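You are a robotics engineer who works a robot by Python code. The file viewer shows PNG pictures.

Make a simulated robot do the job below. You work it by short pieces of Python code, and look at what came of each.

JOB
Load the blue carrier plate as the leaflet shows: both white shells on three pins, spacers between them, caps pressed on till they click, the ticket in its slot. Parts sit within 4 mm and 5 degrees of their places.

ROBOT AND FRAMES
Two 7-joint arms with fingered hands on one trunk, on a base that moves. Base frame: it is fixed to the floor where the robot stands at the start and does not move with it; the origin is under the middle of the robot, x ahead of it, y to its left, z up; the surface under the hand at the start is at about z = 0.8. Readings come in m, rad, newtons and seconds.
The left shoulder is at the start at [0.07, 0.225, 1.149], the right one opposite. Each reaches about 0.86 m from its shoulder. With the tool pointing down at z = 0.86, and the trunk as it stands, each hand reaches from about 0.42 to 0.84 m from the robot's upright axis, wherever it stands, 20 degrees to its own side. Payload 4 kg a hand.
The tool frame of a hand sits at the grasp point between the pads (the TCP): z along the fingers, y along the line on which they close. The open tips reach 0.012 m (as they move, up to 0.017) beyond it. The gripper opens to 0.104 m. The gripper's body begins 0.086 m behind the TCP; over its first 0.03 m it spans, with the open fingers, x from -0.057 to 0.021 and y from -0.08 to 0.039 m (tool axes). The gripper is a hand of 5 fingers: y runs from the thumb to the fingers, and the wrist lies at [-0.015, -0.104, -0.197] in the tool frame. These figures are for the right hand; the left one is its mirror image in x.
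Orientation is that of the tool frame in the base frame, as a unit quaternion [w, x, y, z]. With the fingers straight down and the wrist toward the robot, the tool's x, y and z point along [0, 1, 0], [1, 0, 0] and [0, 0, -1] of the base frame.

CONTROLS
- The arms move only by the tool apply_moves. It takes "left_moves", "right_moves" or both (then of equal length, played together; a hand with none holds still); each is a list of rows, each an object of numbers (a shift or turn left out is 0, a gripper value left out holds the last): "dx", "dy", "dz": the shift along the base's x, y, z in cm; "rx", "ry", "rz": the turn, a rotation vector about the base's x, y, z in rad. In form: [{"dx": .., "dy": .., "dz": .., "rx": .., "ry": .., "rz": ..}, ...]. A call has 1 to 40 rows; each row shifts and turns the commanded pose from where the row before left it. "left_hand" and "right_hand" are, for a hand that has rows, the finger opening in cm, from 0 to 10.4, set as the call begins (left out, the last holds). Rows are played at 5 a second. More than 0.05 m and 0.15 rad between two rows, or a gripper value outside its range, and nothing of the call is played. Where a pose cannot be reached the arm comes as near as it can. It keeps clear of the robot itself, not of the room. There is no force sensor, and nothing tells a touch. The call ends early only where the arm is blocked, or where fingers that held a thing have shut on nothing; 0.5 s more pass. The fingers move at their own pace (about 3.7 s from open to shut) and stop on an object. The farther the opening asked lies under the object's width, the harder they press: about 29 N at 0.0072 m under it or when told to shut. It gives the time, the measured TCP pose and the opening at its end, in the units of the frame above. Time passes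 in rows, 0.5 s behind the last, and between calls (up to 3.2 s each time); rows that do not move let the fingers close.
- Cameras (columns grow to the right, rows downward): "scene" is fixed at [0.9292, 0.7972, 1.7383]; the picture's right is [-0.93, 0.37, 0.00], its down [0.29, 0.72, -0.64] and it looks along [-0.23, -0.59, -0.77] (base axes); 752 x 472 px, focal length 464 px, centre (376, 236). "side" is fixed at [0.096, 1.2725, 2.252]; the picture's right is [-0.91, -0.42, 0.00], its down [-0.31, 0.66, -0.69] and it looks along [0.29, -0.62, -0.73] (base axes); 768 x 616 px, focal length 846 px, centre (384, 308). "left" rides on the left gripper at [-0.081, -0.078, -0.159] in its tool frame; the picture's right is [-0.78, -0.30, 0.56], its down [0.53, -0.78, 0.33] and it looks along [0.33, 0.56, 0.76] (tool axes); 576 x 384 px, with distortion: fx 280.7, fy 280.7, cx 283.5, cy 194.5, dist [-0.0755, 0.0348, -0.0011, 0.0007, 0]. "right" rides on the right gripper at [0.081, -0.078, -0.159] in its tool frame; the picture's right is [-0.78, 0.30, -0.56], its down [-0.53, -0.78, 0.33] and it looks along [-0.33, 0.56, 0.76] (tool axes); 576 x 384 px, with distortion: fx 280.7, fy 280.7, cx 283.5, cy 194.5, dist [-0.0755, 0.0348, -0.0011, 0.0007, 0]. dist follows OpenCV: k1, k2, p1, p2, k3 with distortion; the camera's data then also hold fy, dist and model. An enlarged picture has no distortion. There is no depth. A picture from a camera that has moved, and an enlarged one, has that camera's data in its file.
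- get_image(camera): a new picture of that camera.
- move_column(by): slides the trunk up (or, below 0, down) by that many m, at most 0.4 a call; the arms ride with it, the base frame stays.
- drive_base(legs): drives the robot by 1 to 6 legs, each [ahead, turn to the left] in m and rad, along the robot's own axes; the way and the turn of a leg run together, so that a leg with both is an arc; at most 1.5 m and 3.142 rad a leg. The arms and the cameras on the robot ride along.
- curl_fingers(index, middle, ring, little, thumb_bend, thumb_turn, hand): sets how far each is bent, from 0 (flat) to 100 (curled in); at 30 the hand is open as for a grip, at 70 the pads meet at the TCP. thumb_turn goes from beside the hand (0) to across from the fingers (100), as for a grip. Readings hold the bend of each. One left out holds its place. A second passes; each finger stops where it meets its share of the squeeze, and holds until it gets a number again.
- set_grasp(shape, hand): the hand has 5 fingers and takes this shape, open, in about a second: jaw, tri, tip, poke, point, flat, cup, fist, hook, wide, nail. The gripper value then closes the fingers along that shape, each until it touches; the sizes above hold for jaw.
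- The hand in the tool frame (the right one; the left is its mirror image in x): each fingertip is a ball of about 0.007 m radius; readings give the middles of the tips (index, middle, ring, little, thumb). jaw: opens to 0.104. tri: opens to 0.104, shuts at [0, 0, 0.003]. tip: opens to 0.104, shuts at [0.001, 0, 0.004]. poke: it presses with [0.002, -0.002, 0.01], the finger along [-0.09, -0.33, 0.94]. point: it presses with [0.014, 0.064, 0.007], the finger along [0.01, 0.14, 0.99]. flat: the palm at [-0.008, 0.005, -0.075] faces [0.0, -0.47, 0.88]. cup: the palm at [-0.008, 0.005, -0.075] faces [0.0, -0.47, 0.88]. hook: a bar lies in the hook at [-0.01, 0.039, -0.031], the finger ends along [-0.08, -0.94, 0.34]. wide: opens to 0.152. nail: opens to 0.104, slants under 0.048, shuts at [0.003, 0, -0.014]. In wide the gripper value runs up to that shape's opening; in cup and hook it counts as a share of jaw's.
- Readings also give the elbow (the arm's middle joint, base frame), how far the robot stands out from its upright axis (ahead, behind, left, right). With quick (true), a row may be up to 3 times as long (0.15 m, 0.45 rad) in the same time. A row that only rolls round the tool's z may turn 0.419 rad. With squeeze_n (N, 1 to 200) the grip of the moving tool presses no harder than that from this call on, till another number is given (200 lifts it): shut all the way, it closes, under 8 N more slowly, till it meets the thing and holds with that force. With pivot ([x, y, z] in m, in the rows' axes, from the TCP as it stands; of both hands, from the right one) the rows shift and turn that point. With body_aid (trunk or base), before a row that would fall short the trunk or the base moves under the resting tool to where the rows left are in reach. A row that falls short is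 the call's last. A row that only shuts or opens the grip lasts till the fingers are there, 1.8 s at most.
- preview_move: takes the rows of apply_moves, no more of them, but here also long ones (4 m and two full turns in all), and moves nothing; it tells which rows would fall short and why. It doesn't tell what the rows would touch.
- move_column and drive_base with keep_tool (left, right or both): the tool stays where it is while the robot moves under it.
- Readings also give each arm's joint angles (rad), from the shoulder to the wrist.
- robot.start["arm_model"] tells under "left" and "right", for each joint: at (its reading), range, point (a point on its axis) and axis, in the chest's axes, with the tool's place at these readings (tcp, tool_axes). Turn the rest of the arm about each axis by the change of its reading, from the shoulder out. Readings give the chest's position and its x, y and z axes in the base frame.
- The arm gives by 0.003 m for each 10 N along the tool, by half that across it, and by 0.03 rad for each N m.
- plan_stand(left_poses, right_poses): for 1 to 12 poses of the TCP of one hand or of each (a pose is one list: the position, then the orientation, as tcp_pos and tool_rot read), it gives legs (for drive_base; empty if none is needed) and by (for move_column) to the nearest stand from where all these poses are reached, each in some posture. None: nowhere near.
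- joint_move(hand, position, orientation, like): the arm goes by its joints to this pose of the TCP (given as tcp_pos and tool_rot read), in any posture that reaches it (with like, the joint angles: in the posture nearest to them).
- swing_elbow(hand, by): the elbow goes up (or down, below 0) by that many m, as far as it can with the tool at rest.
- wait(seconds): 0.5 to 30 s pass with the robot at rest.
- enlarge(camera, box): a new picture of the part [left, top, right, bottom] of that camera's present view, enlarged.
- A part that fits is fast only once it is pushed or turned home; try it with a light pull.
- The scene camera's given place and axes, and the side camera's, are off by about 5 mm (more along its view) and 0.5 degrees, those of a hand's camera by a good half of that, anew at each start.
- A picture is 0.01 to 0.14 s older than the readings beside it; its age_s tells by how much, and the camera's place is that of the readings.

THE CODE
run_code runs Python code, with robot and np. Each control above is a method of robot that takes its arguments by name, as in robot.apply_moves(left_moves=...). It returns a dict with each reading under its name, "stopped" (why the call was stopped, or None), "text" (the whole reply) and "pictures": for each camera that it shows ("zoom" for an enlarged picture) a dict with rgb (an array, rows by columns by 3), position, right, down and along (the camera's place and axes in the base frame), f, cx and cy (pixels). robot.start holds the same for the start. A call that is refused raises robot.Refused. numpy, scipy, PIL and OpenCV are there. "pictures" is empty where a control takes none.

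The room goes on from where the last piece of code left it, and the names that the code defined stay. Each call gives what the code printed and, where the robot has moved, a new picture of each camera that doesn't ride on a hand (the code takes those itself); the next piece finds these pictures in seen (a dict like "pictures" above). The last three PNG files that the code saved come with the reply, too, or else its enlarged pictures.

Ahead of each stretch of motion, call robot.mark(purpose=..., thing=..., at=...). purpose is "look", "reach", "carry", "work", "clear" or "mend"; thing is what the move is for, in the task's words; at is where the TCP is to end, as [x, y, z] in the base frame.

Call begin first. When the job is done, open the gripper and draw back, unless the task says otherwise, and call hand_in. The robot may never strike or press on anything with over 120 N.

Request:
begin()

```text
The code runs in /workdir/runs/start0.
time: 0.0
left_tcp_pos: [0.6038, 0.1863, 1.0693]
left_tool_rot: [0.0, 0.707, 0.707, 0.0]
left_gripper_width: 0.1034
left_shape: jaw
left_bend: [30.0, 30.0, 30.0, 30.0, 30.0, 97.0]
left_fingertips: [[-0.0058, 0.0588, 0.0023], [0.0107, 0.059, 0.0039], [0.0278, 0.06, 0.0], [0.0423, 0.0571, -0.019], [0.0, -0.0592, 0.0022]]
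left_joint angles: [1.079, 0.309, -0.374, 1.73, 0.469, -2.009, 0.447]
left_elbow: [0.3574, 0.3194, 1.0156]
right_tcp_pos: [0.4377, -0.2601, 1.0908]
right_tool_rot: [-0.001, 0.708, 0.707, 0.0]
right_gripper_width: 0.1037
right_shape: jaw
right_bend: [30.0, 30.0, 30.0, 30.0, 30.0, 97.0]
right_fingertips: [[0.006, 0.0582, 0.0033], [-0.0114, 0.0592, 0.0041], [-0.0276, 0.059, -0.0003], [-0.0433, 0.057, -0.0191], [0.0004, -0.0595, 0.0013]]
right_joint angles: [1.236, 1.066, -0.614, 2.288, 1.274, -1.868, 0.963]
right_elbow: [0.2351, -0.506, 1.1118]
trunk travel left (down, up): [-0.644, 0.296]
robot x, y, heading: [-0.0008, -0.0002, -0.003]
stands out: [0.68, 0.27, 0.389, 0.587]
chest position: [0.001, 0.0001, 1.1481]
chest axes: [[1.0, 0.0, -0.0002], [0.0, 1.0, 0.0001], [0.0002, -0.0001, 1.0]]
at 0 s; pictures: scene, side
```

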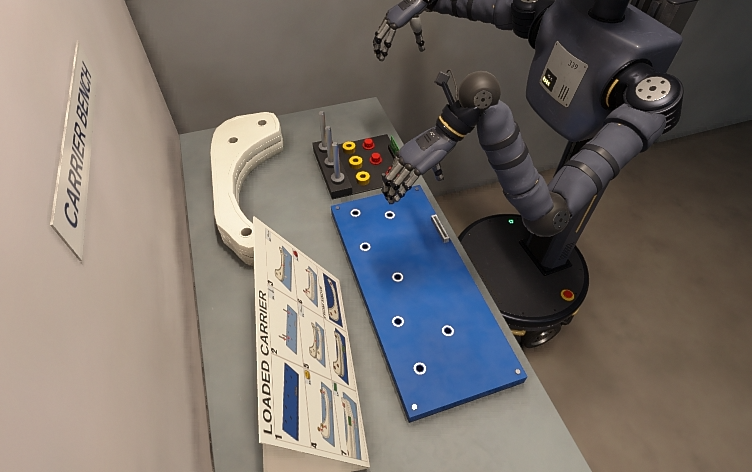

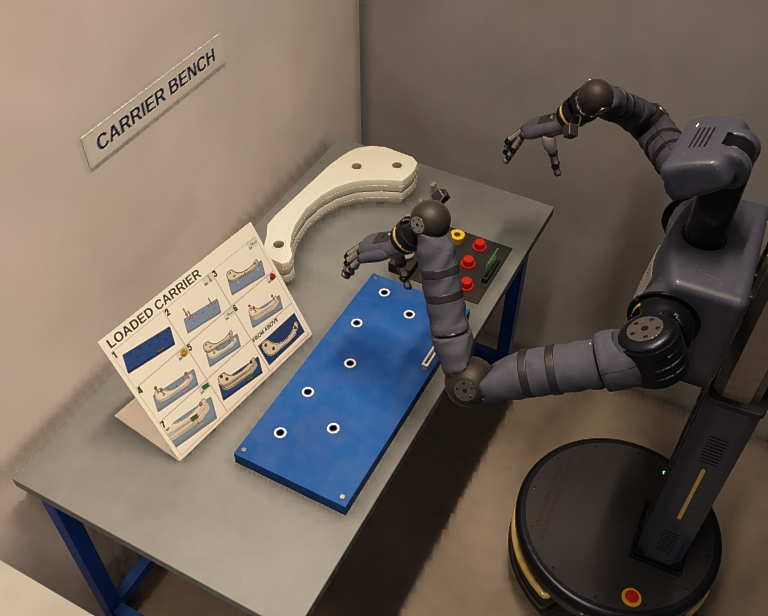

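```python
from PIL import Image
import os, json
print(os.getcwd(), robot.start.keys())
def save(p,name): Image.fromarray(p['rgb']).save(name)
r=robot.enlarge(camera='side',box=[90,215,320,465]); print(r['text']); z=r['pictures']['zoom']; print(z['rgb'].shape); save(z,'a.png')
r=robot.enlarge(camera='scene',box=[245,210,380,472]); z=r['pictures']['zoom']; save(z,'b.png');print(z['rgb'].shape)
r=robot.get_image(camera='left'); save(r['pictures']['left'],'c.png')
print({k:v for k,v in r['pictures']['left'].items() if k!='rgb'})
print(robot.start['arm_model'])
```

```text
/workdir/runs/start0 dict_keys(['stopped', 'text', 'time', 'left_tcp_pos', 'left_tool_rot', 'left_gripper_width', 'left_shape', 'left_bend', 'left_fingertips', 'left_joint angles', 'left_elbow', 'right_tcp_pos', 'right_tool_rot', 'right_gripper_width', 'right_shape', 'right_bend', 'right_fingertips', 'right_joint angles', 'right_elbow', 'trunk travel left (down, up)', 'robot x, y, heading', 'stands out', 'chest position', 'chest axes', 'pictures', 'arm_model'])
2.46 times; it has an f, cx and cy of its own
(616, 768, 3)
(472, 752, 3)
{'position': array([0.5259, 0.1056, 1.2284]), 'right': array([-0.2958, -0.7757, -0.5576]), 'down': array([-0.7771,  0.5348, -0.3317]), 'along': array([ 0.5554,  0.3352, -0.761 ]), 'f': 280.7, 'cx': 283.5, 'cy': 194.5, 'fy': 280.7, 'dist': array([-0.0755,  0.0348, -0.0011,  0.0007,  0.    ]), 'model': 'radial', 'age_s': 0.027}
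{'left': {'at': [1.07914, 0.3084, -0.37298, 1.72997, 0.46932, -2.0087, 0.44646], 'range': [[-1.15192, 2.96706], [-0.40143, 2.56563], [-2.56563, 2.56563], [0.03491, 2.51327], [-2.86234, 2.86234], [-2.00713, 2.00713], [-3.00197, 3.00197]], 'point': [[0.0698, 0.1551, 0.0001], [0.0698, 0.2251, 0.0001], [0.153, 0.2551, -0.0444], [0.3577, 0.3183, -0.1329], [0.4154, 0.2844, -0.057], [0.4991, 0.202, 0.118], [0.5322, 0.202, 0.0741]], 'axis': [[0.0, -1.0, 0.0001], [0.4719, 0.0001, 0.8817], [-0.8401, -0.3035, 0.4496], [0.0773, -0.8873, -0.4547], [-0.3971, 0.3909, -0.8304], [-0.3447, -0.902, -0.2598], [-0.602, 0.0, 0.7985]], 'slides': [False, False, False, False, False, False, False], 'tcp': [0.6036, 0.187, -0.0792], 'tool_axes': [[-0.0001, 1.0, -0.0001], [1.0, 0.0001, 0.0002], [0.0002, -0.0001, -1.0]]}, 'right': {'at': [1.23604, 1.0657, -0.61383, 2.28778, 1.27496, -1.86698, 0.96342], 'range': [[-1.15192, 2.96706], [-0.40143, 2.56563], [-2.56563, 2.56563], [0.03491, 2.51327], [-2.86234, 2.86234], [-2.00713, 2.00713], [-3.00197, 3.00197]], 'point': [[0.0698, -0.1549, 0.0001], [0.0698, -0.2249, 0.0001], [0.115, -0.3116, -0.0156], [0.2355, -0.5082, -0.0402], [0.2781, -0.4398, 0.0211], [0.3331, -0.2743, 0.1395], [0.3662, -0.2743, 0.0956]], 'axis': [[0.0, -1.0, 0.0001], [-0.3284, -0.0001, -0.9446], [0.457, -0.8752, -0.1588], [-0.4867, -0.3955, 0.7789], [0.261, 0.7851, 0.5617], [0.6556, -0.5712, 0.4939], [0.6016, -0.0002, -0.7988]], 'slides': [False, False, False, False, False, False, False], 'tcp': [0.4375, -0.2593, -0.0578], 'tool_axes': [[0.0006, 1.0, 0.0001], [1.0, -0.0006, -0.0003], [-0.0003, 0.0001, -1.0]]}}
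at 0 s; pictures: a.png, b.png, c.png
```

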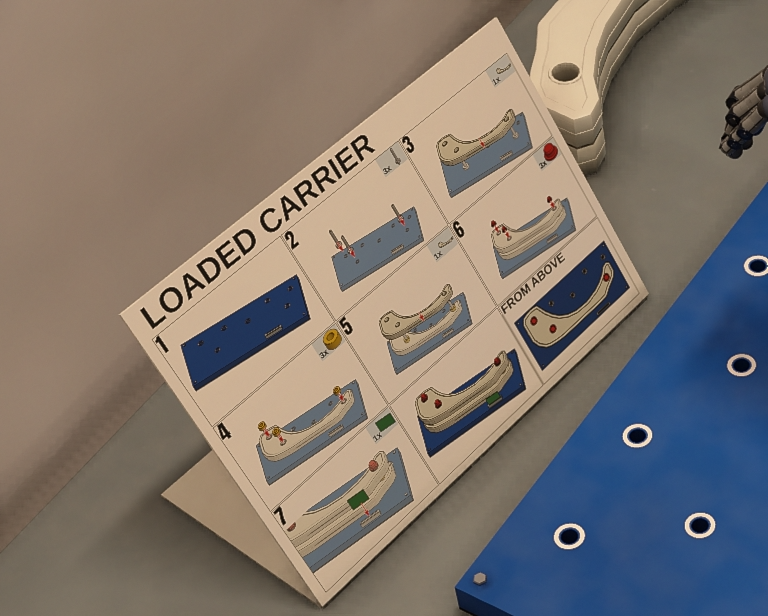

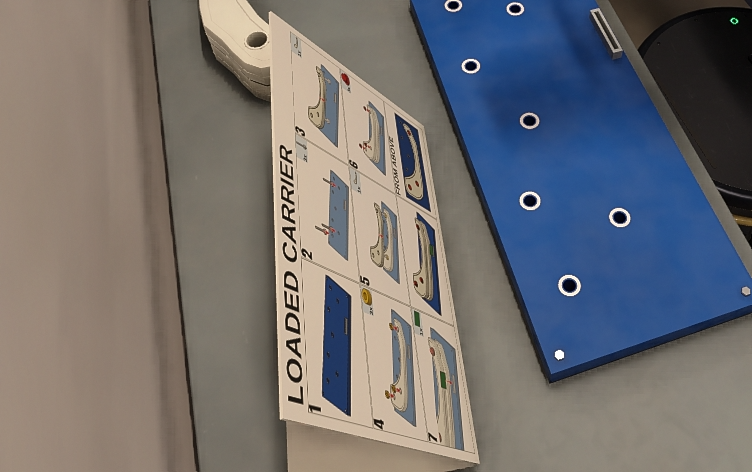

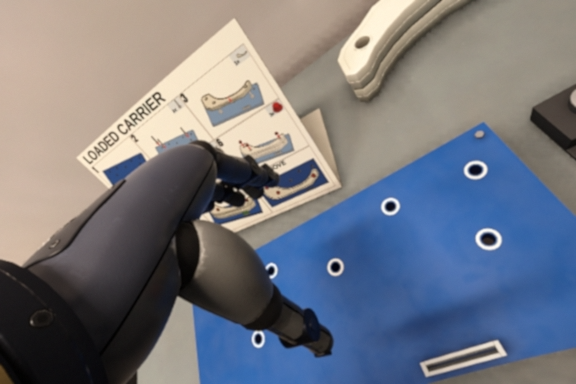

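```python
import cv2
def zoom(cam,box,name=None):
    z=robot.enlarge(camera=cam,box=[int(b) for b in box])['pictures']['zoom']
    if name: save(z,name)
    return z
z=zoom('side',[205,305,315,405],'a.png')
z=zoom('side',[165,240,285,340],'b.png')
z=zoom('side',[130,330,250,455],'c.png')
print({k:v for k,v in z.items() if k!='rgb'})
```

```text
{'position': array([0.096 , 1.2725, 2.252 ]), 'right': array([-0.9074, -0.4203,  0.    ]), 'down': array([-0.306 ,  0.6607, -0.6854]), 'along': array([ 0.2881, -0.6219, -0.7282]), 'f': 4170.2, 'cx': 1340.0, 'cy': -108.4, 'age_s': 0.091}
at 0 s; pictures: a.png, b.png, c.png
```

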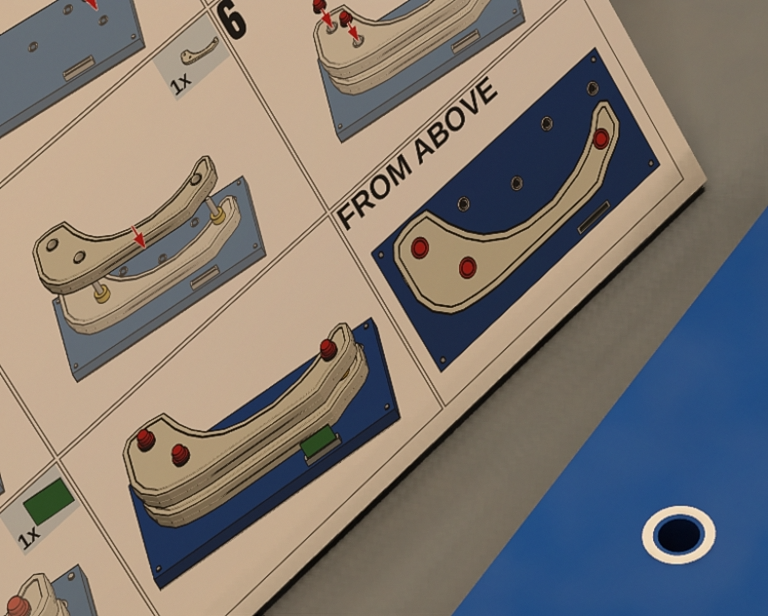

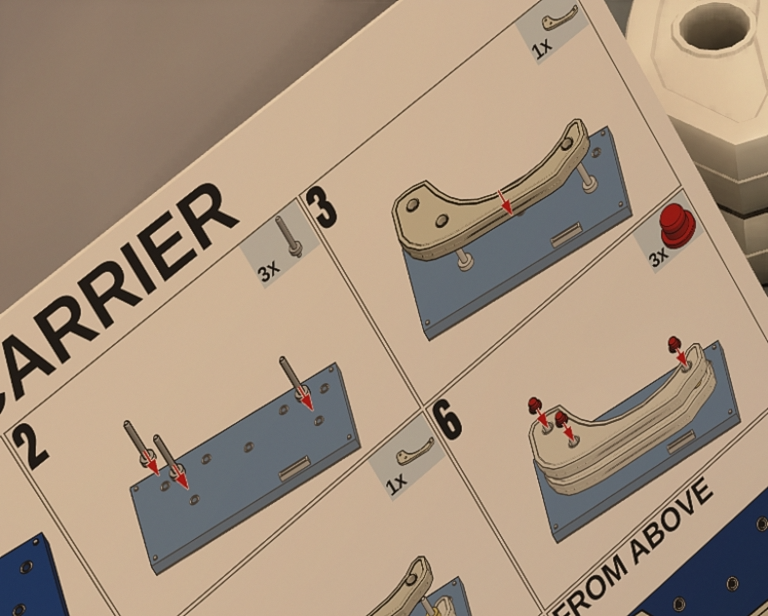

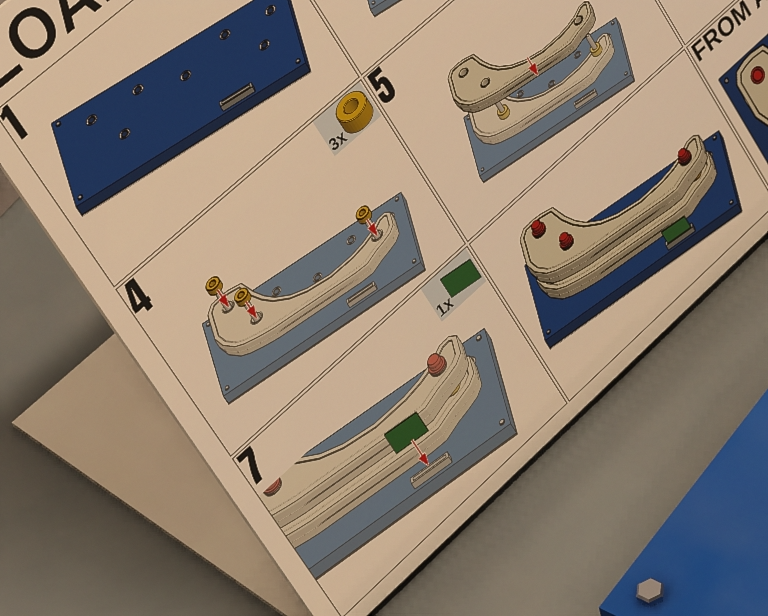

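```python
zs1=zoom('scene',[300,105,420,205],'a.png')
zs2=zoom('side',[400,180,530,310],'b.png')
r=robot.get_image(camera='right'); save(r['pictures']['right'],'c.png'); pr0=r['pictures']['right']
```

```text
at 0 s; pictures: a.png, b.png, c.png
```

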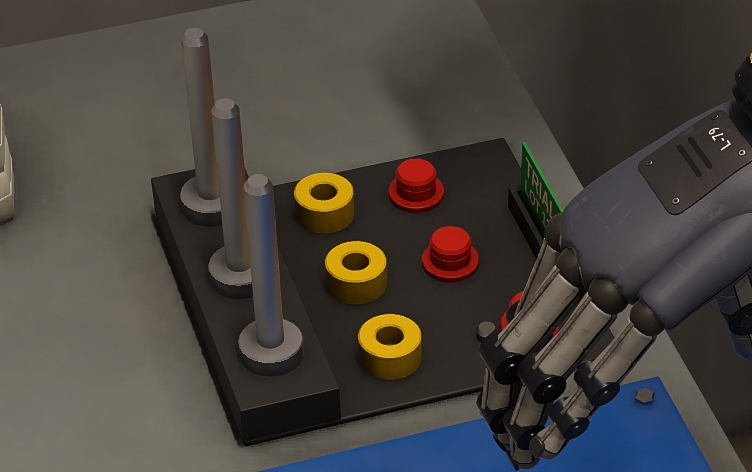

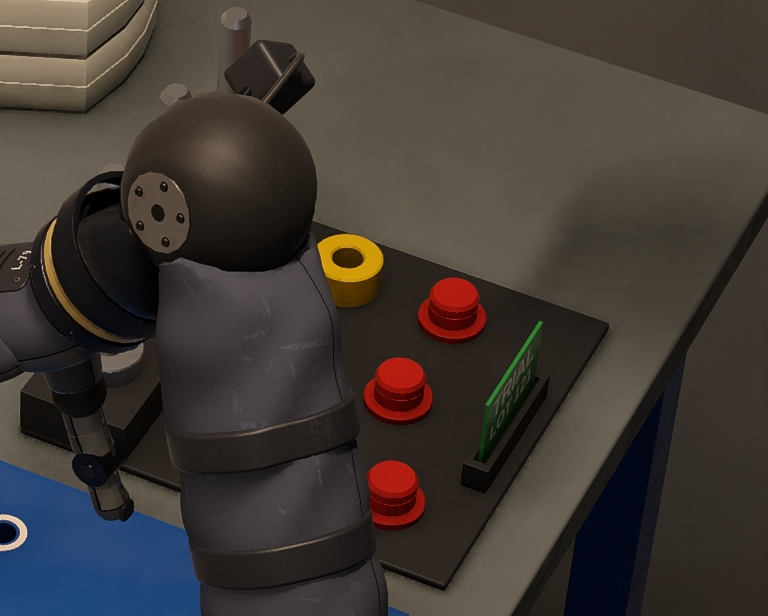

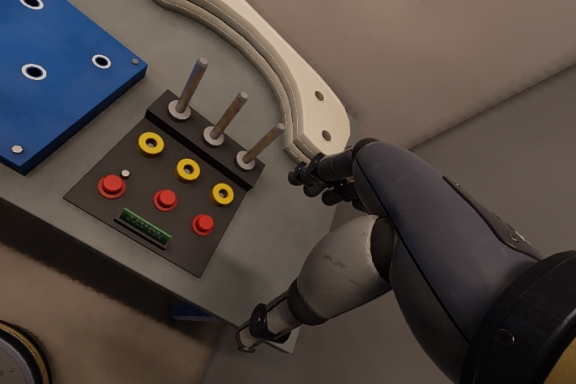

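```python
zh1=zoom('scene',[170,100,330,275],'a.png')
zh2=zoom('side',[255,135,430,290],'b.png')
zl=zoom('left',[330,0,576,170],'c.png')
```

```text
at 0 s; pictures: a.png, b.png, c.png
```

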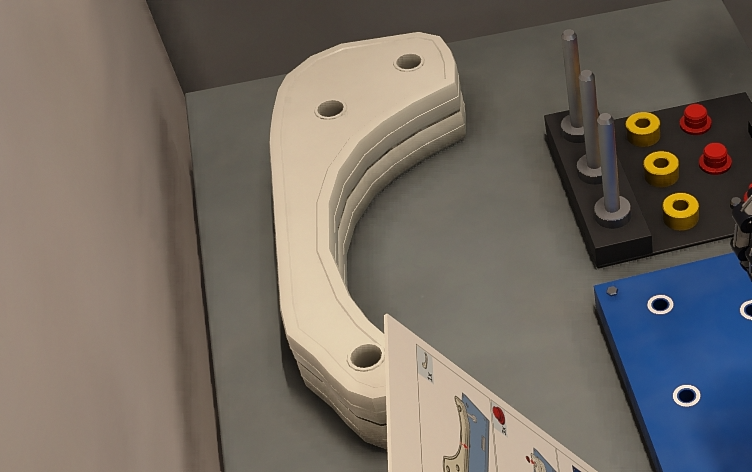

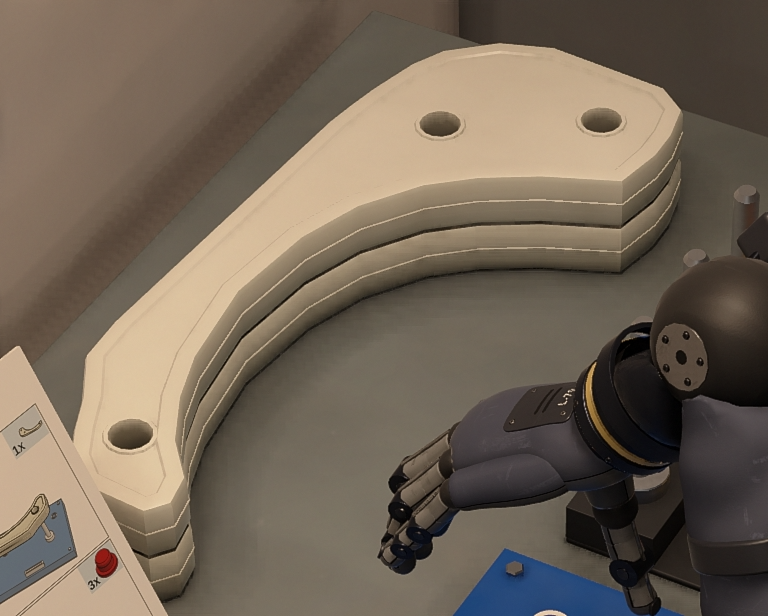

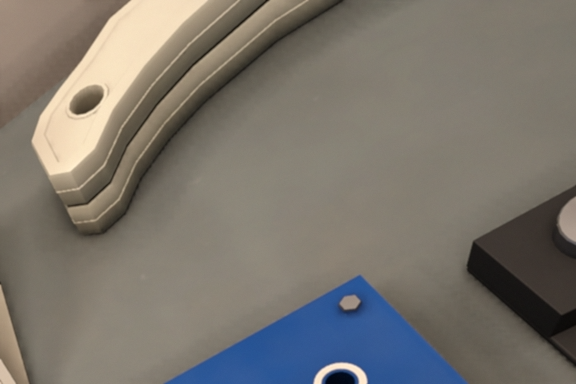

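```python
from scipy.spatial.transform import Rotation as Rot
from scipy.optimize import least_squares
np.set_printoptions(precision=4,suppress=True,linewidth=160)
def cam_R(p): return np.array([p['right'],p['down'],p['along']]).T
def normxy(p,uv):
    uv=np.asarray(uv,float)
    if p.get('dist') is not None:
        K=np.array([[p['f'],0,p['cx']],[0,p.get('fy',p['f']),p['cy']],[0,0,1]])
        return cv2.undistortPoints(uv.reshape(-1,1,2),K,np.array(p['dist'],float)).reshape(uv.shape)
    return (uv-[p['cx'],p['cy']])/p['f']
def ray(p,uv):
    n=normxy(p,uv); d=cam_R(p)@np.array([n[0],n[1],1.]); return np.array(p['position'],float),d/np.linalg.norm(d)
def onz(p,uv,z):
    o,d=ray(p,uv); return o+d*(z-o[2])/d[2]
def proj(p,X):
    X=np.atleast_2d(X); c=(X-p['position'])@cam_R(p)
    if p.get('dist') is not None:
        K=np.array([[p['f'],0,p['cx']],[0,p.get('fy',p['f']),p['cy']],[0,0,1]])
        return cv2.projectPoints(c,np.zeros(3),np.zeros(3),K,np.array(p['dist'],float))[0].reshape(-1,2).squeeze()
    return (c[:,:2]/c[:,2:]*p['f']+[p['cx'],p['cy']]).squeeze()
def tri(rays):
    A=np.zeros((3,3));b=np.zeros(3)
    for o,d in rays:
        M=np.eye(3)-np.outer(d,d);A+=M;b+=M@o
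    X=np.linalg.solve(A,b)
    return X,[np.linalg.norm(np.cross(X-o,d)) for o,d in rays]
P0={c:robot.get_image(camera=c)['pictures'][c] for c in ['scene','side','left','right']}
hs=[(355,213),(390,215),(365,247),(398,277),(398,321),(447,330),(419,368)]
hd=[(384,292),(409,314),(356,323),(349,363),(307,392),(333,428),(280,433)]
for a,b in zip(hs,hd): print(tri([ray(P0['scene'],a),ray(P0['side'],b)]))
for a,b in [((262,123),(397,165)),((233,140),(356,166)),((247,232),(277,244))]: print(tri([ray(P0['scene'],a),ray(P0['side'],b)]))
z=zoom('scene',[335,193,375,233],'a.png'); print({k:v for k,v in z.items() if k!='rgb'}, z['rgb'].shape)
z=zoom('left',[440,140,520,200],'b.png'); print({k:v for k,v in z.items() if k!='rgb'}, z['rgb'].shape)
z=zoom('right',[60,40,300,280],'c.png'); print({k:v for k,v in z.items() if k!='rgb'}, z['rgb'].shape)
```

```text
(array([0.6779, 0.016 , 0.8363]), [np.float64(0.0006703290272014222), np.float64(0.0006703290272014983)])
(array([0.5959, 0.0575, 0.8381]), [np.float64(0.00044428785486396106), np.float64(0.000444287854863743)])
(array([0.6939, 0.1318, 0.8368]), [np.float64(0.0006783222142465285), np.float64(0.0006783222142468239)])
(array([0.6547, 0.2457, 0.8401]), [np.float64(0.0005681498599324736), np.float64(0.0005681498599322705)])
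(array([0.7003, 0.3514, 0.8381]), [np.float64(0.0010030218013504907), np.float64(0.0010030218013506317)])
(array([0.6098, 0.4087, 0.8353]), [np.float64(0.0006088698392181627), np.float64(0.0006088698392181461)])
(array([0.702 , 0.4637, 0.8336]), [np.float64(0.0004761271363333728), np.float64(0.0004761271363334336)])
(array([ 0.8246, -0.3824,  0.8847]), [np.float64(0.001660104531863389), np.float64(0.0016601045318633744)])
(array([ 0.9194, -0.3303,  0.8877]), [np.float64(0.0022162238853301267), np.float64(0.0022162238853302863)])
(array([0.9528, 0.0274, 0.8923]), [np.float64(0.0009414761040293247), np.float64(0.000941476104029202)])
{'position': array([0.9292, 0.7972, 1.7383]), 'right': array([-0.9294,  0.3692,  0.    ]), 'down': array([ 0.2852,  0.7179, -0.6351]), 'along': array([-0.2345, -0.5902, -0.7724]), 'f': 5476.3, 'cx': 623.8, 'cy': 507.4, 'age_s': 0.056} (472, 752, 3)
{'position': array([0.5259, 0.1056, 1.2284]), 'right': array([-0.2958, -0.7757, -0.5576]), 'down': array([-0.7771,  0.5348, -0.3317]), 'along': array([ 0.5554,  0.3352, -0.761 ]), 'f': 1731.1, 'cx': -960.9, 'cy': 347.2, 'age_s': 0.027} (384, 576, 3)
{'position': array([ 0.3608, -0.18  ,  1.2503]), 'right': array([ 0.2975, -0.7767,  0.5552]), 'down': array([-0.7775, -0.5346, -0.3314]), 'along': array([ 0.5542, -0.3331, -0.7629]), 'f': 431.0, 'cx': 454.1, 'cy': 246.8, 'age_s': 0.025} (384, 576, 3)
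at 0 s; pictures: a.png, b.png, c.png
```

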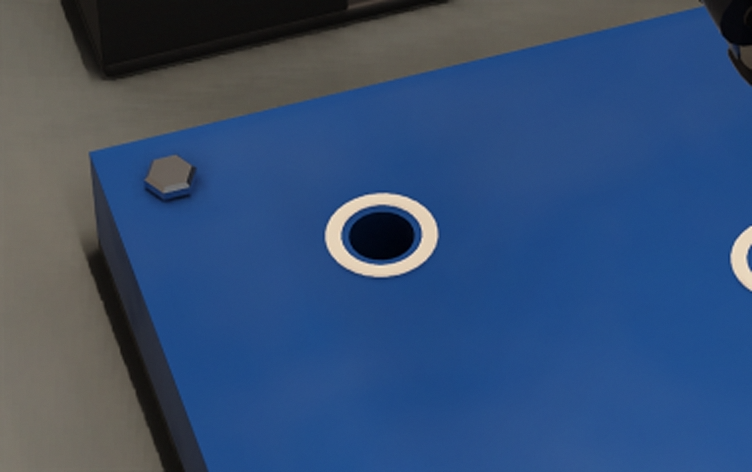

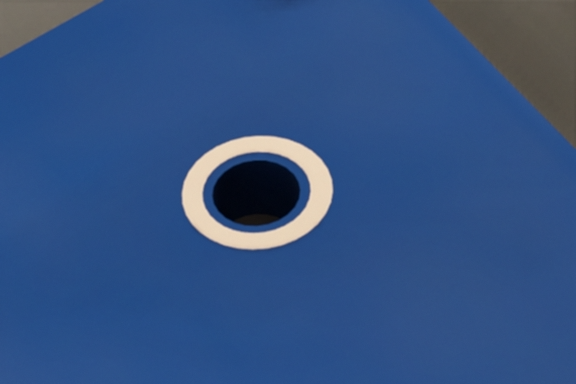

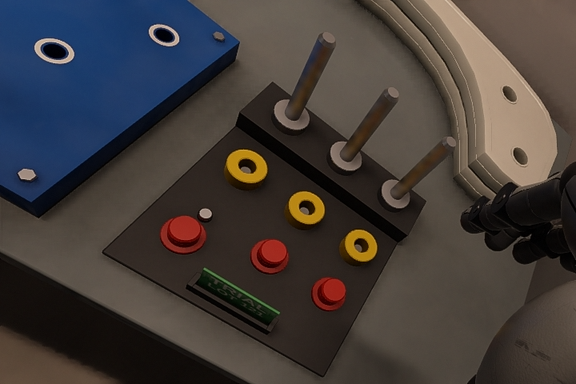

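```python
SZ={'scene':(752,472),'side':(768,616),'left':(576,384),'right':(576,384)}
def zoom_at(cam,X,half,name=None,P=None):
    p=P if P is not None else robot.get_image(camera=cam)['pictures'][cam]
    u=proj(p,X); W,H=SZ[cam]; hw=half*W/H
    l=int(np.clip(u[0]-hw,0,W-2*hw)); t=int(np.clip(u[1]-half,0,H-2*half))
    return zoom(cam,[l,t,l+int(2*hw),t+int(2*half)],name)
def fitcirc(xy):
    A=np.c_[2*xy,np.ones(len(xy))]; s=np.linalg.lstsq(A,(xy**2).sum(1),rcond=None)[0]
    r=np.sqrt(s[2]+s[0]**2+s[1]**2); return s[:2],r,np.std(np.linalg.norm(xy-s[:2],axis=1))
def onz_many(p,uv,z):
    n=normxy(p,np.asarray(uv,float)); d=np.c_[n,np.ones(len(n))]@cam_R(p).T
    return p['position']+d*((z-p['position'][2])/d[:,2:])
def ring(z,X):
    im=z['rgb'].astype(float); R=cv2.GaussianBlur(im[...,0],(0,0),1)
    u=proj(z,X); rad=0.016*z['f']/np.linalg.norm(X-z['position'])
    yy,xx=np.mgrid[:R.shape[0],:R.shape[1]]; m=np.hypot(xx-u[0],yy-u[1])<rad*1.8
    hi=np.percentile(R[m],95); lo=np.median(R[m])
    b=((R>(hi+lo)/2)&m).astype(np.uint8)
    cs,_=cv2.findContours(b,cv2.RETR_EXTERNAL,cv2.CHAIN_APPROX_NONE); c=max(cs,key=cv2.contourArea)[:,0,:]
    W=onz_many(z,c,X[2]); cc,r,s=fitcirc(W[:,:2]); return np.r_[cc,X[2]],r,s
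H0=[tri([ray(P0['scene'],a),ray(P0['side'],b)])[0] for a,b in zip(hs,hd)]
obs=[]  # (cam, id, unit dir in camera frame)
vis={'scene':range(7),'side':range(7),'left':[0,1,2,3],'right':[0,1]}
for c in vis:
    for i in vis[c]:
        z=zoom_at(c,H0[i],36,P=P0[c]); X,r,s=ring(z,np.r_[H0[i][:2],0.836])
        print(c,i,X,round(r,4),round(s,5))
        d=(X-z['position'])@cam_R(z); obs.append((c,'h%d'%i,d/np.linalg.norm(d)))
```

```text
scene 0 [0.6765 0.0146 0.836 ] 0.0125 0.00012
scene 1 [0.5954 0.0544 0.836 ] 0.0124 0.00012
scene 2 [0.6928 0.1293 0.836 ] 0.0124 0.00012
scene 3 [0.6538 0.2422 0.836 ] 0.0124 0.00011
scene 4 [0.6998 0.3501 0.836 ] 0.0124 0.0001
scene 5 [0.609  0.4104 0.836 ] 0.0124 0.0001
scene 6 [0.7012 0.4655 0.836 ] 0.0124 9e-05
side 0 [0.6768 0.0172 0.836 ] 0.0124 0.0001
side 1 [0.5959 0.0568 0.836 ] 0.0124 0.0001
side 2 [0.693  0.1309 0.836 ] 0.0124 0.0001
side 3 [0.6541 0.2428 0.836 ] 0.0124 8e-05
side 4 [0.7    0.3499 0.836 ] 0.0124 8e-05
side 5 [0.6092 0.4099 0.836 ] 0.0124 7e-05
side 6 [0.7013 0.4646 0.836 ] 0.0124 7e-05
left 0 [0.6718 0.0155 0.836 ] 0.0124 7e-05
left 1 [0.5911 0.0544 0.836 ] 0.0124 8e-05
left 2 [0.688  0.1295 0.836 ] 0.0125 8e-05
left 3 [0.649  0.2419 0.836 ] 0.0125 8e-05
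right 0 [0.674  0.0124 0.836 ] 0.0123 0.0001
right 1 [0.593  0.0521 0.836 ] 0.0121 0.00049
at 0 s; pictures: 038_zoom.png, 039_zoom.png, 040_zoom.png
```

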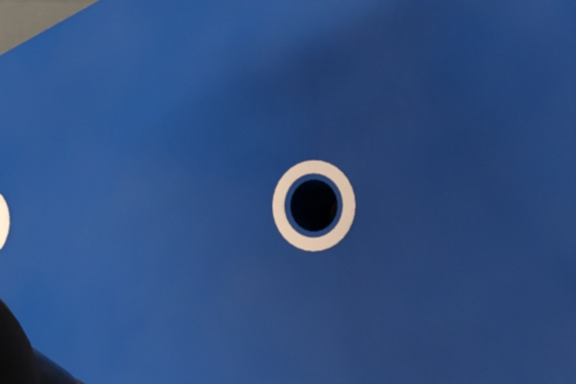

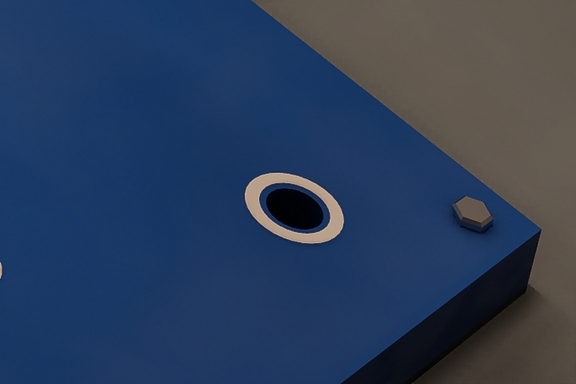

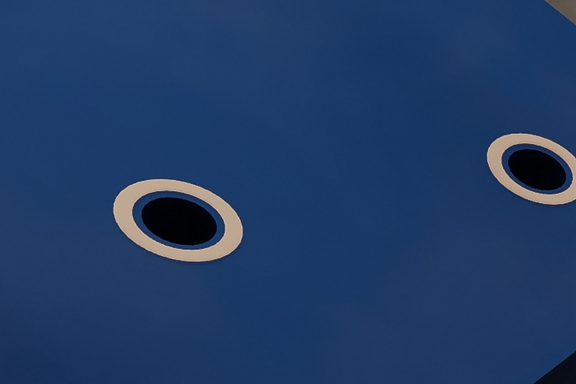

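```python
obs=[o for o in obs if not (o[0]=='right' and o[1]=='h1')]
z=zoom_at('right',np.array([0.593,0.052,0.836]),40,P=P0['right'])
def ring(z,X,k=2.2):
    im=z['rgb'].astype(float); R=cv2.GaussianBlur(im[...,0],(0,0),1)
    yy,xx=np.mgrid[:R.shape[0],:R.shape[1]]
    Wd=onz_many(z,np.c_[xx.ravel(),yy.ravel()],X[2]); m=(np.linalg.norm(Wd[:,:2]-X[:2],axis=1)<0.0124*k).reshape(R.shape)
    hi=np.percentile(R[m],96); lo=np.median(R[m])
    b=((R>(hi+lo)/2)&m).astype(np.uint8)
    cs,_=cv2.findContours(b,cv2.RETR_EXTERNAL,cv2.CHAIN_APPROX_NONE); c=max(cs,key=cv2.contourArea)[:,0,:]
    W=onz_many(z,c,X[2]); cc,r,s=fitcirc(W[:,:2]); return np.r_[cc,X[2]],r,s
X,r,s=ring(z,np.array([0.593,0.052,0.836])); print(X,r,s)
d=(X-z['position'])@cam_R(z); obs.append(('right','h1',d/np.linalg.norm(d)))
zr1=zoom('right',[150,45,330,180],'a.png')
zr2=zoom('right',[80,120,260,260],'b.png')
zs3=zoom('scene',[300,105,400,200],'c.png')
```

```text
[0.5932 0.0517 0.836 ] 0.012353423231751046 9.34295484430294e-05
at 0 s; pictures: a.png, b.png, c.png
```

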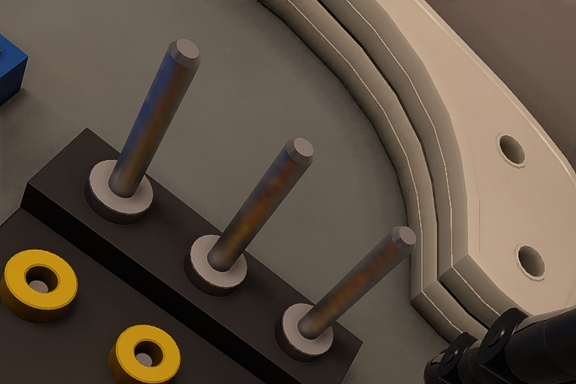

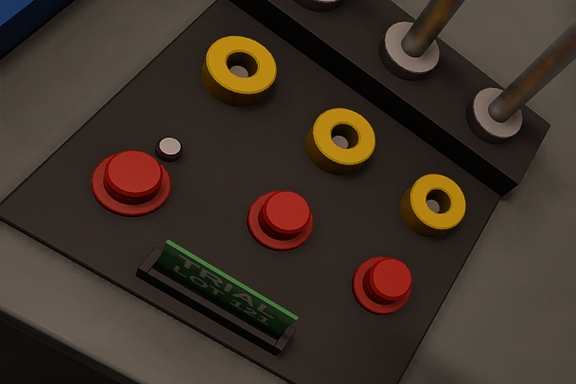

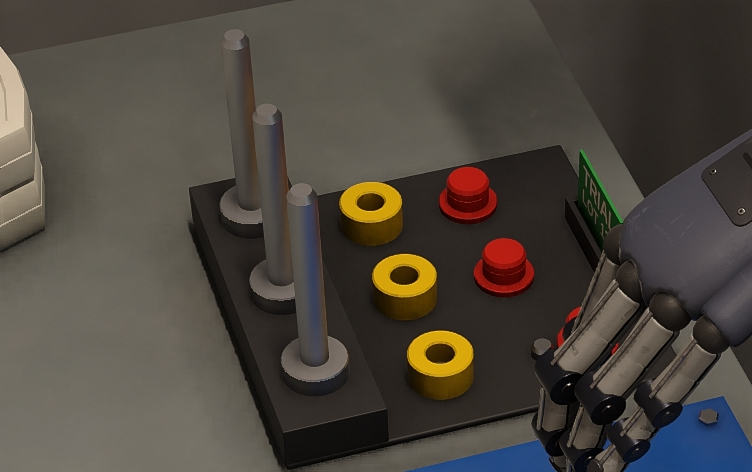

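```python
def addobs(c,name,z,uv):
    n=normxy(z,uv); d=np.r_[n,1]; obs.append((c,name,d/np.linalg.norm(d)))
obs=[o for o in obs if o[1].startswith('h')]
for i,u in enumerate([(184.5,49),(302,147),(405.5,235.5)]): addobs('right','pin%d'%i,zr1,u)
for i,u in enumerate([(303,190),(267.5,110),(235,36)]): addobs('scene','pin%d'%i,zs3,u)
for i,u in enumerate([(440.5,353),(404.5,275),(370.5,202)]): addobs('scene','sp%d'%i,zs3,u)
for i,u in enumerate([(241.5,63),(344.5,136),(438,200)]): addobs('right','sp%d'%i,zr2,u)
addobs('side','sp2',zs2,(348,257)); addobs('side','pin2',zs2,(236,14))
for i,u in [(1,(504,251)),(2,(468,179))]: addobs('scene','cap%d'%i,zs3,u)
for i,u in enumerate([(133,171),(286,211),(390,277)]): addobs('right','cap%d'%i,zr2,u)
for i,u in enumerate([(392,476),(400,373),(454,293)]): addobs('side','cap%d'%i,zs2,u)
addobs('right','sB',zr1,(512,149)); addobs('right','sA',zr1,(531,261))
for n,u in zip(['sA','sB','sC'],[(409,61.5),(330,108),(366,355.5)]): addobs('scene',n,zh1,u)
for n,u in zip(['sA','sB','sC'],[(601,120),(440,124),(130,433.5)]): addobs('side',n,zh2,u)
addobs('left','sC',zl,(86,99))
def bundle(obs):
    names=sorted({o[1] for o in obs}); cams=['scene','side','left','right']
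    X0=np.array([tri([(P0[c]['position'],cam_R(P0[c])@d) for c,n,d in obs if n==nm])[0] for nm in names])
    def res(v,show=False):
        C=v[:24].reshape(4,6); X=v[24:].reshape(-1,3); r=[]
        for c,n,d in obs:
            k=cams.index(c); R=Rot.from_rotvec(C[k,3:]).as_matrix()@cam_R(P0[c]); o=P0[c]['position']+C[k,:3]
            e=np.cross(X[names.index(n)]-o,R@d); r+=list(e/(0.0001 if n[0]=='h' else 0.0003))
            if show: print(c,n,round(np.linalg.norm(e)*1000,2),end='; ')
        for k in range(4):
            s=1 if k<2 else .55
            r+=list(C[k,:3]/(0.004*s))+list(C[k,3:]/(0.006*s))
        for pre in ['h','pin','sp','cap']:
            zz=[X[i,2] for i,n in enumerate(names) if n.startswith(pre)]; r+=list((zz-np.mean(zz))/0.0001)
        return np.array(r)
    s=least_squares(res,np.r_[np.zeros(24),X0.ravel()]); res(s.x,True); print()
    return dict(zip(cams,s.x[:24].reshape(4,6))),dict(zip(names,s.x[24:].reshape(-1,3)))
C,F=bundle(obs)
for k,v in {**C,**F}.items(): print(k,v)
for a,b,c,d in [('sA','sB','h6','h5'),('sB','sC','h5','h1'),('sA','sC','h6','h1')]: print(np.linalg.norm(F[a]-F[b]),np.linalg.norm(F[c]-F[d]))
```

```text
scene h0 0.06; scene h1 0.04; scene h2 0.02; scene h3 0.02; scene h4 0.01; scene h5 0.04; scene h6 0.01; side h0 0.05; side h1 0.08; side h2 0.03; side h3 0.03; side h4 0.01; side h5 0.04; side h6 0.01; left h0 0.08; left h1 0.09; left h2 0.02; left h3 0.04; right h0 0.07; right h1 0.04; right pin0 0.14; right pin1 0.17; right pin2 0.06; scene pin0 0.12; scene pin1 0.12; scene pin2 0.29; scene sp0 0.25; scene sp1 0.29; scene sp2 0.3; right sp0 0.28; right sp1 0.19; right sp2 0.39; side sp2 0.47; side pin2 0.28; scene cap1 0.23; scene cap2 0.22; right cap0 0.21; right cap1 0.48; right cap2 0.09; side cap0 0.27; side cap1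 0.25; side cap2 0.13; right sB 0.23; right sA 0.01; scene sA 0.15; scene sB 0.43; scene sC 0.19; side sA 0.16; side sB 0.28; side sC 0.13; left sC 0.07; 
scene [-0.0011 -0.005  -0.0028  0.0021  0.004   0.0021]
side [-0.0007  0.0007  0.0043 -0.0013  0.0042  0.002 ]
left [ 0.0014  0.0001 -0.0005 -0.0043 -0.002  -0.    ]
right [-0.0008  0.0012  0.0001 -0.0007 -0.0012  0.0002]
cap0 [ 0.5151 -0.1113  0.8294]
cap1 [ 0.5386 -0.1841  0.8294]
cap2 [ 0.5351 -0.2536  0.8294]
h0 [0.6742 0.0137 0.8356]
h1 [0.5932 0.0529 0.8356]
h2 [0.6902 0.1279 0.8356]
h3 [0.6509 0.2401 0.8356]
h4 [0.6966 0.3478 0.8356]
h5 [0.6056 0.4075 0.8356]
h6 [0.6976 0.4628 0.8356]
pin0 [ 0.6762 -0.1209  0.9641]
pin1 [ 0.6731 -0.191   0.9642]
pin2 [ 0.6696 -0.2606  0.9641]
sA [ 0.8222 -0.3842  0.8836]
sB [ 0.9175 -0.3348  0.8837]
sC [0.9515 0.0181 0.8839]
sp0 [ 0.6044 -0.1173  0.8279]
sp1 [ 0.6004 -0.1876  0.8279]
sp2 [ 0.5971 -0.2572  0.8279]
0.10734863087879275 0.10732893302298416
0.3545398662154131 0.3548487140173566
0.4225330041083544 0.4230137315712974
at 0 s; pictures: none, as the robot has not moved
```

```python
def fix(p,c):
    q=dict(p); R=Rot.from_rotvec(C[c][3:]).as_matrix()@cam_R(p)
    q['position']=np.array(p['position'])+C[c][:3]; q['right'],q['down'],q['along']=R.T; return q
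def ortho(p,z,x0,x1,y0,y1,s=0.0005):
    # top-down: up = +x, left = +y
    xs=np.arange(x1,x0,-s); ys=np.arange(y1,y0,-s); Y,X=np.meshgrid(ys,xs)
    uv=proj(p,np.c_[X.ravel(),Y.ravel(),np.full(X.size,z)]).reshape(X.shape+(2,)).astype(np.float32)
    return cv2.remap(p['rgb'],uv[...,0],uv[...,1],cv2.INTER_CUBIC)
def elev(p,X,hw,z0,z1,s=0.0002,grid=0.01):
    # view on the vertical plane through X facing the camera
    v=np.array(X[:2])-p['position'][:2]; v/=np.linalg.norm(v); rt=np.array([v[1],-v[0],0])
    a=np.arange(-hw,hw,s); zs=np.arange(z1,z0,-s); A,Z=np.meshgrid(a,zs)
    W=np.r_[X[:2],0]+A.ravel()[:,None]*rt+Z.ravel()[:,None]*np.array([0,0,1.])
    uv=proj(p,W).reshape(A.shape+(2,)).astype(np.float32)
    im=cv2.remap(p['rgb'],uv[...,0],uv[...,1],cv2.INTER_CUBIC)
    im=np.clip(255*(im/255.)**0.7,0,255).astype(np.uint8)
    for zz in np.arange(np.ceil(z0/grid)*grid,z1,grid):
        y=int(round((z1-zz)/s)); cv2.line(im,(0,y),(12,y),(0,255,255),1); cv2.putText(im,'%.0f'%(zz*1000),(13,y+4),0,0.35,(0,255,255),1); cv2.line(im,(len(a)//2-3,y),(len(a)//2+3,y),(0,255,255),1)
    return im
zp=fix(zoom_at('scene',np.r_[F['pin0'][:2],0.89],42,P=P0['scene']),'scene')
zq=fix(zoom_at('side',np.r_[F['cap1'][:2],0.82],50,P=P0['side']),'side')
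ims=[elev(zp,F['pin0'],0.03,0.79,0.98),elev(zp,F['sp0'],0.03,0.79,0.98),elev(zp,F['cap1'],0.03,0.79,0.98),elev(zq,F['cap1'],0.03,0.79,0.98)]
Image.fromarray(np.hstack(ims)).save('a.png')
Image.fromarray(np.vstack([ortho(fix(zh1,'scene'),0.8838,0.76,1.06,-0.48,0.12,0.0007),ortho(fix(zh2,'side'),0.8838,0.76,1.06,-0.48,0.12,0.0007)])).save('b.png')
zsl=fix(zoom('left',[405,305,525,384],'c.png'),'left')
```

```text
at 0 s; pictures: a.png, b.png, c.png
```

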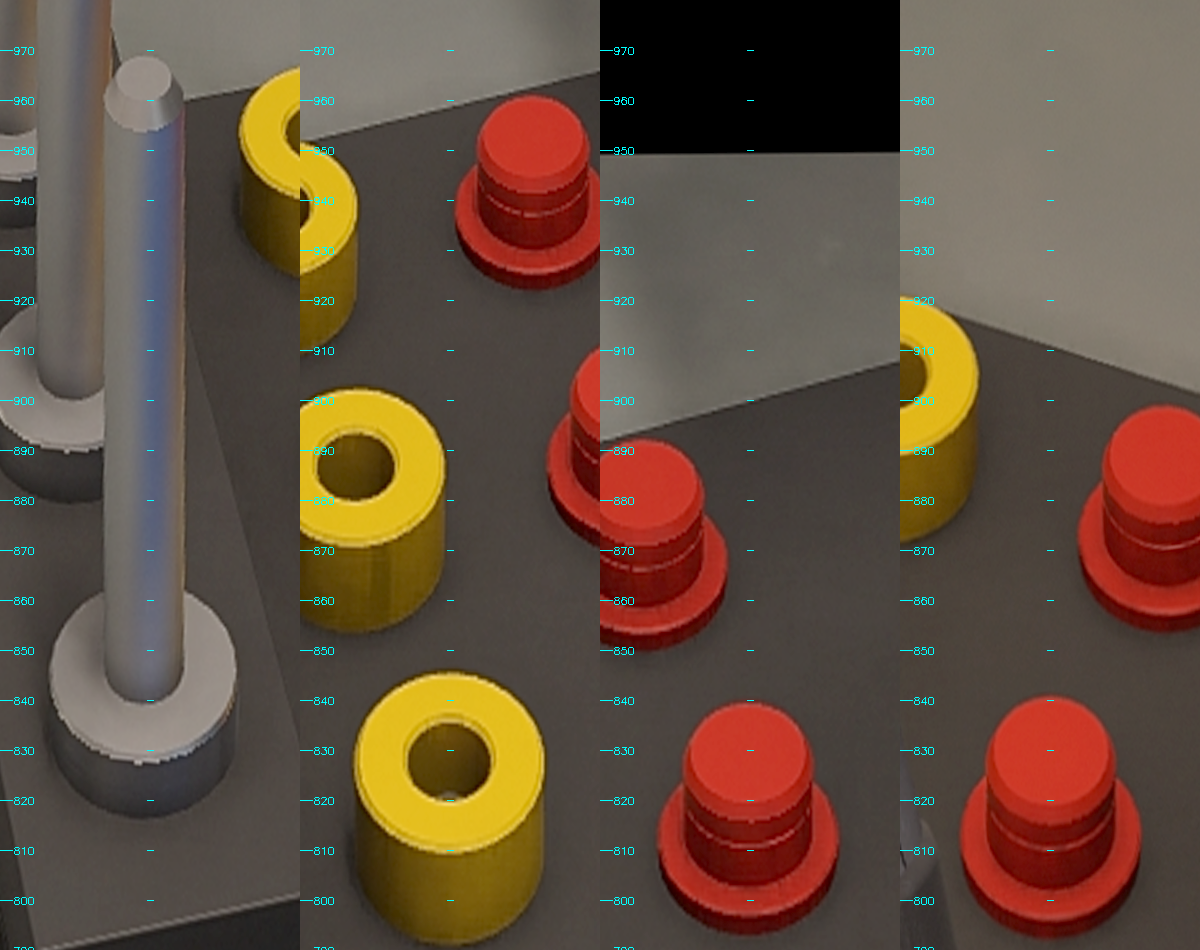

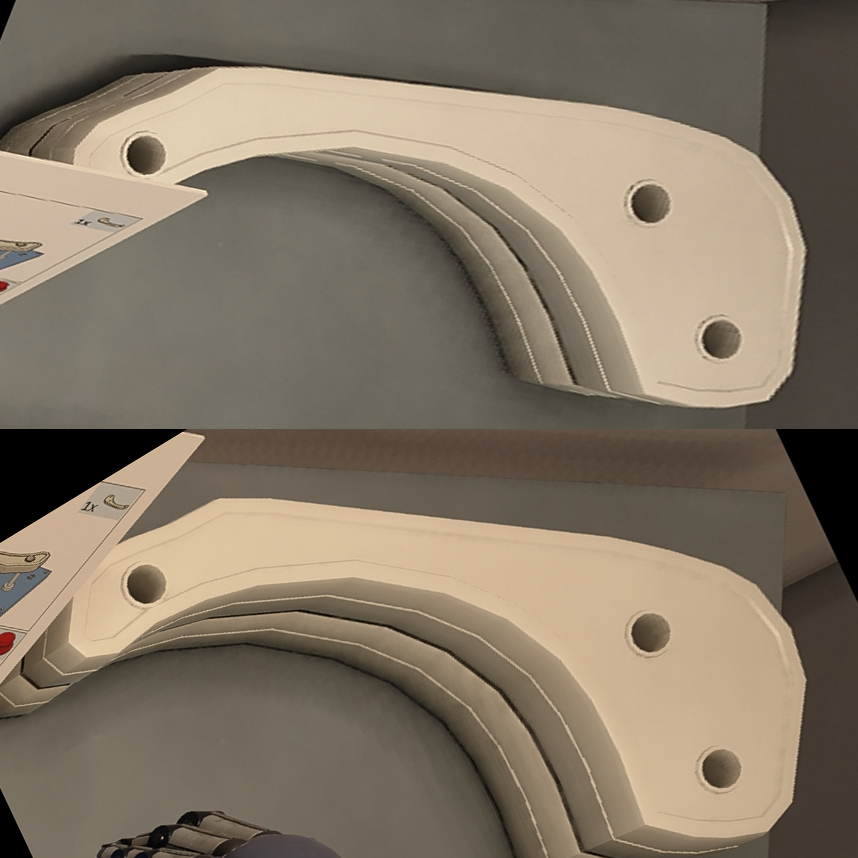

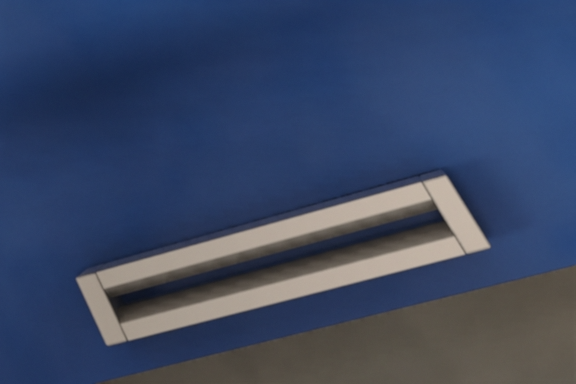

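```python
poly_px=[(220,499),(270,499),(400,511),(500,521),(600,534),(680,549),(755,582),(790,625),(806,682),(793,803),(770,830),(720,838),(645,827),(627,775),(598,715),(560,668),(505,622),(440,592),(355,577),(262,585),(195,605),(150,628),(120,652),(82,658),(71,645),(73,600),(100,555),(150,530),(185,517)]
SP=np.array([[1.06-(v-429)*0.0007,0.12-u*0.0007] for u,v in poly_px])
m=cv2.moments((SP*1000).astype(np.float32)); print('area',m['m00'],'com',m['m10']/m['m00'],m['m01']/m['m00'])
AM=robot.start['arm_model']
def fk(hand,q,full=False):
    M=AM[hand]; R=np.eye(3); t=np.zeros(3); pts=[];axs=[]
    for i in range(7):
        a=np.array(M['axis'][i]);a=a/np.linalg.norm(a); p=np.array(M['point'][i])
        pts.append(R@p+t); axs.append(R@a)
        th=q[i]-M['at'][i]; K=np.array([[0,-a[2],a[1]],[a[2],0,-a[0]],[-a[1],a[0],0]])
        Ri=np.eye(3)+np.sin(th)*K+(1-np.cos(th))*K@K
        t=R@(p-Ri@p)+t; R=R@Ri
    P=R@np.array(M['tcp'])+t; T=R@np.array(M['tool_axes']).T
    return (P,T,np.array(pts),np.array(axs)) if full else (P,T)
RD=np.array([[0,1,0],[1,0,0],[0,0,-1.]]).T
def Rz(a): return Rot.from_rotvec([0,0,a]).as_matrix()
def RY(deg): return Rz(np.radians(deg))@RD
def ik(hand,P,T,q0,it=60,center=0.0):
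    lo,hi=np.array(AM[hand]['range']).T; q=np.clip(np.array(q0,float),lo,hi)
    for k in range(it):
        p,R,pts,axs=fk(hand,q,True)
        e=np.r_[P-p,0.3*Rot.from_matrix(T@R.T).as_rotvec()]
        if np.linalg.norm(e)<2e-4: break
        J=np.vstack([np.cross(axs,p-pts).T,0.3*axs.T]); free=np.ones(7,bool)
        for _ in range(3):
            Jf=J*free; dq=Jf.T@np.linalg.solve(Jf@Jf.T+2e-4*np.eye(6),e)
            bad=((q>=hi-1e-9)&(dq>0))|((q<=lo+1e-9)&(dq<0))
            if not bad.any(): break
            free&=~bad
        dq*=min(1,0.4/max(np.abs(dq).max(),1e-9)); q=np.clip(q+dq,lo,hi)
    return q,np.linalg.norm(e)
for h in ['left','right']:
    p,R,pts,axs=fk(h,np.zeros(7),True); print(h,p,R,pts,axs,sep='\n')
```

```text
area 49025.963244704995 com 918.6508531592274 -247.35248507754196
left
[ 0.0346  0.21   -0.8602]
[[ 0.      0.7987 -0.6017]
 [ 1.     -0.      0.0001]
 [ 0.     -0.6017 -0.7987]]
[[ 0.0698  0.1551  0.0001]
 [ 0.0698  0.2251  0.0001]
 [ 0.0699  0.225  -0.0989]
 [ 0.0898  0.225  -0.3298]
 [ 0.0698  0.225  -0.429 ]
 [ 0.0699  0.225  -0.6398]
 [ 0.0699  0.225  -0.6948]]
[[ 0.     -1.      0.0001]
 [ 1.      0.      0.0002]
 [-0.0003  0.0001  1.    ]
 [-0.0001 -1.      0.    ]
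 [-0.0002 -0.      1.    ]
 [-0.0001 -1.     -0.    ]
 [-0.0002 -0.0001  1.    ]]
right
[ 0.0346 -0.21   -0.8604]
[[ 0.0002  0.7987 -0.6018]
 [ 1.     -0.0002  0.    ]
 [-0.0001 -0.6018 -0.7987]]
[[ 0.0698 -0.1549  0.0001]
 [ 0.0698 -0.2249  0.0001]
 [ 0.0698 -0.225  -0.0989]
 [ 0.0899 -0.225  -0.33  ]
 [ 0.0698 -0.2249 -0.4292]
 [ 0.0699 -0.225  -0.64  ]
 [ 0.0699 -0.225  -0.695 ]]
[[ 0.     -1.      0.0001]
 [-1.     -0.     -0.0002]
 [ 0.0002 -0.0002 -1.    ]
 [-0.0002 -1.      0.0001]
 [ 0.     -0.0001 -1.    ]
 [-0.0002 -1.      0.    ]
 [ 0.0001 -0.     -1.    ]]
at 0 s; pictures: none, as the robot has not moved
```

```python
Ps,Pd,Pl,Pr=[fix(P0[c],c) for c in ['scene','side','left','right']]
print('table front right',tri([ray(Ps,(377,97)),ray(Pd,(553,208))]))
print('table back right',tri([ray(Ps,(179,134)),ray(Pd,(339,138))]))
for u in [(13,482),(305,612),(553,208)]: print('table',onz(Pd,u,0.806))
for u in [(600,392),(760,440),(540,372)]: print('floor line side',onz(Pd,u,0))
for u in [(450,192),(750,122),(650,145)]: print('floor line scene',onz(Ps,u,0))
for a,b in [((254,216),(250,222)),((259,442),(98,341)),((369,467),(180,459)),((339,281),(311,335))]: print('leaflet',tri([ray(Ps,a),ray(Pd,b)]))
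zoom('side',[420,200,768,616],'a.png'); zoom('side',[0,440,330,616],'b.png'); zoom('scene',[420,0,752,360],'c.png')
```

```text
table front right (array([ 0.4138, -0.4881,  0.806 ]), [np.float64(0.0012548843669211317), np.float64(0.0012548843669213919)])
table back right (array([ 1.0687, -0.5237,  0.808 ]), [np.float64(0.0017539169531900216), np.float64(0.0017539169531900546)])
table [1.1272 0.7709 0.806 ]
table [0.4812 0.7583 0.806 ]
table [ 0.4134 -0.4861  0.806 ]
floor line side [ 0.1636 -0.6121  0.    ]
floor line side [-0.3512 -0.6409  0.    ]
floor line side [ 0.3722 -0.609   0.    ]
floor line scene [-0.0748 -0.6675  0.    ]
floor line scene [-2.058  -0.5377  0.    ]
floor line scene [-1.3318 -0.5878  0.    ]
leaflet (array([0.9245, 0.1542, 1.0707]), [np.float64(7.631553413169775e-05), np.float64(7.631553413168542e-05)])
leaflet (array([1.0052, 0.563 , 1.0706]), [np.float64(0.0011261920873312965), np.float64(0.0011261920873312686)])
leaflet (array([0.8578, 0.5908, 0.8117]), [np.float64(0.0009891532897565668), np.float64(0.0009891532897566147)])
leaflet (array([0.7785, 0.1844, 0.8098]), [np.float64(0.00039746037109855985), np.float64(0.00039746037109870383)])
at 0 s; pictures: a.png, b.png, c.png
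```

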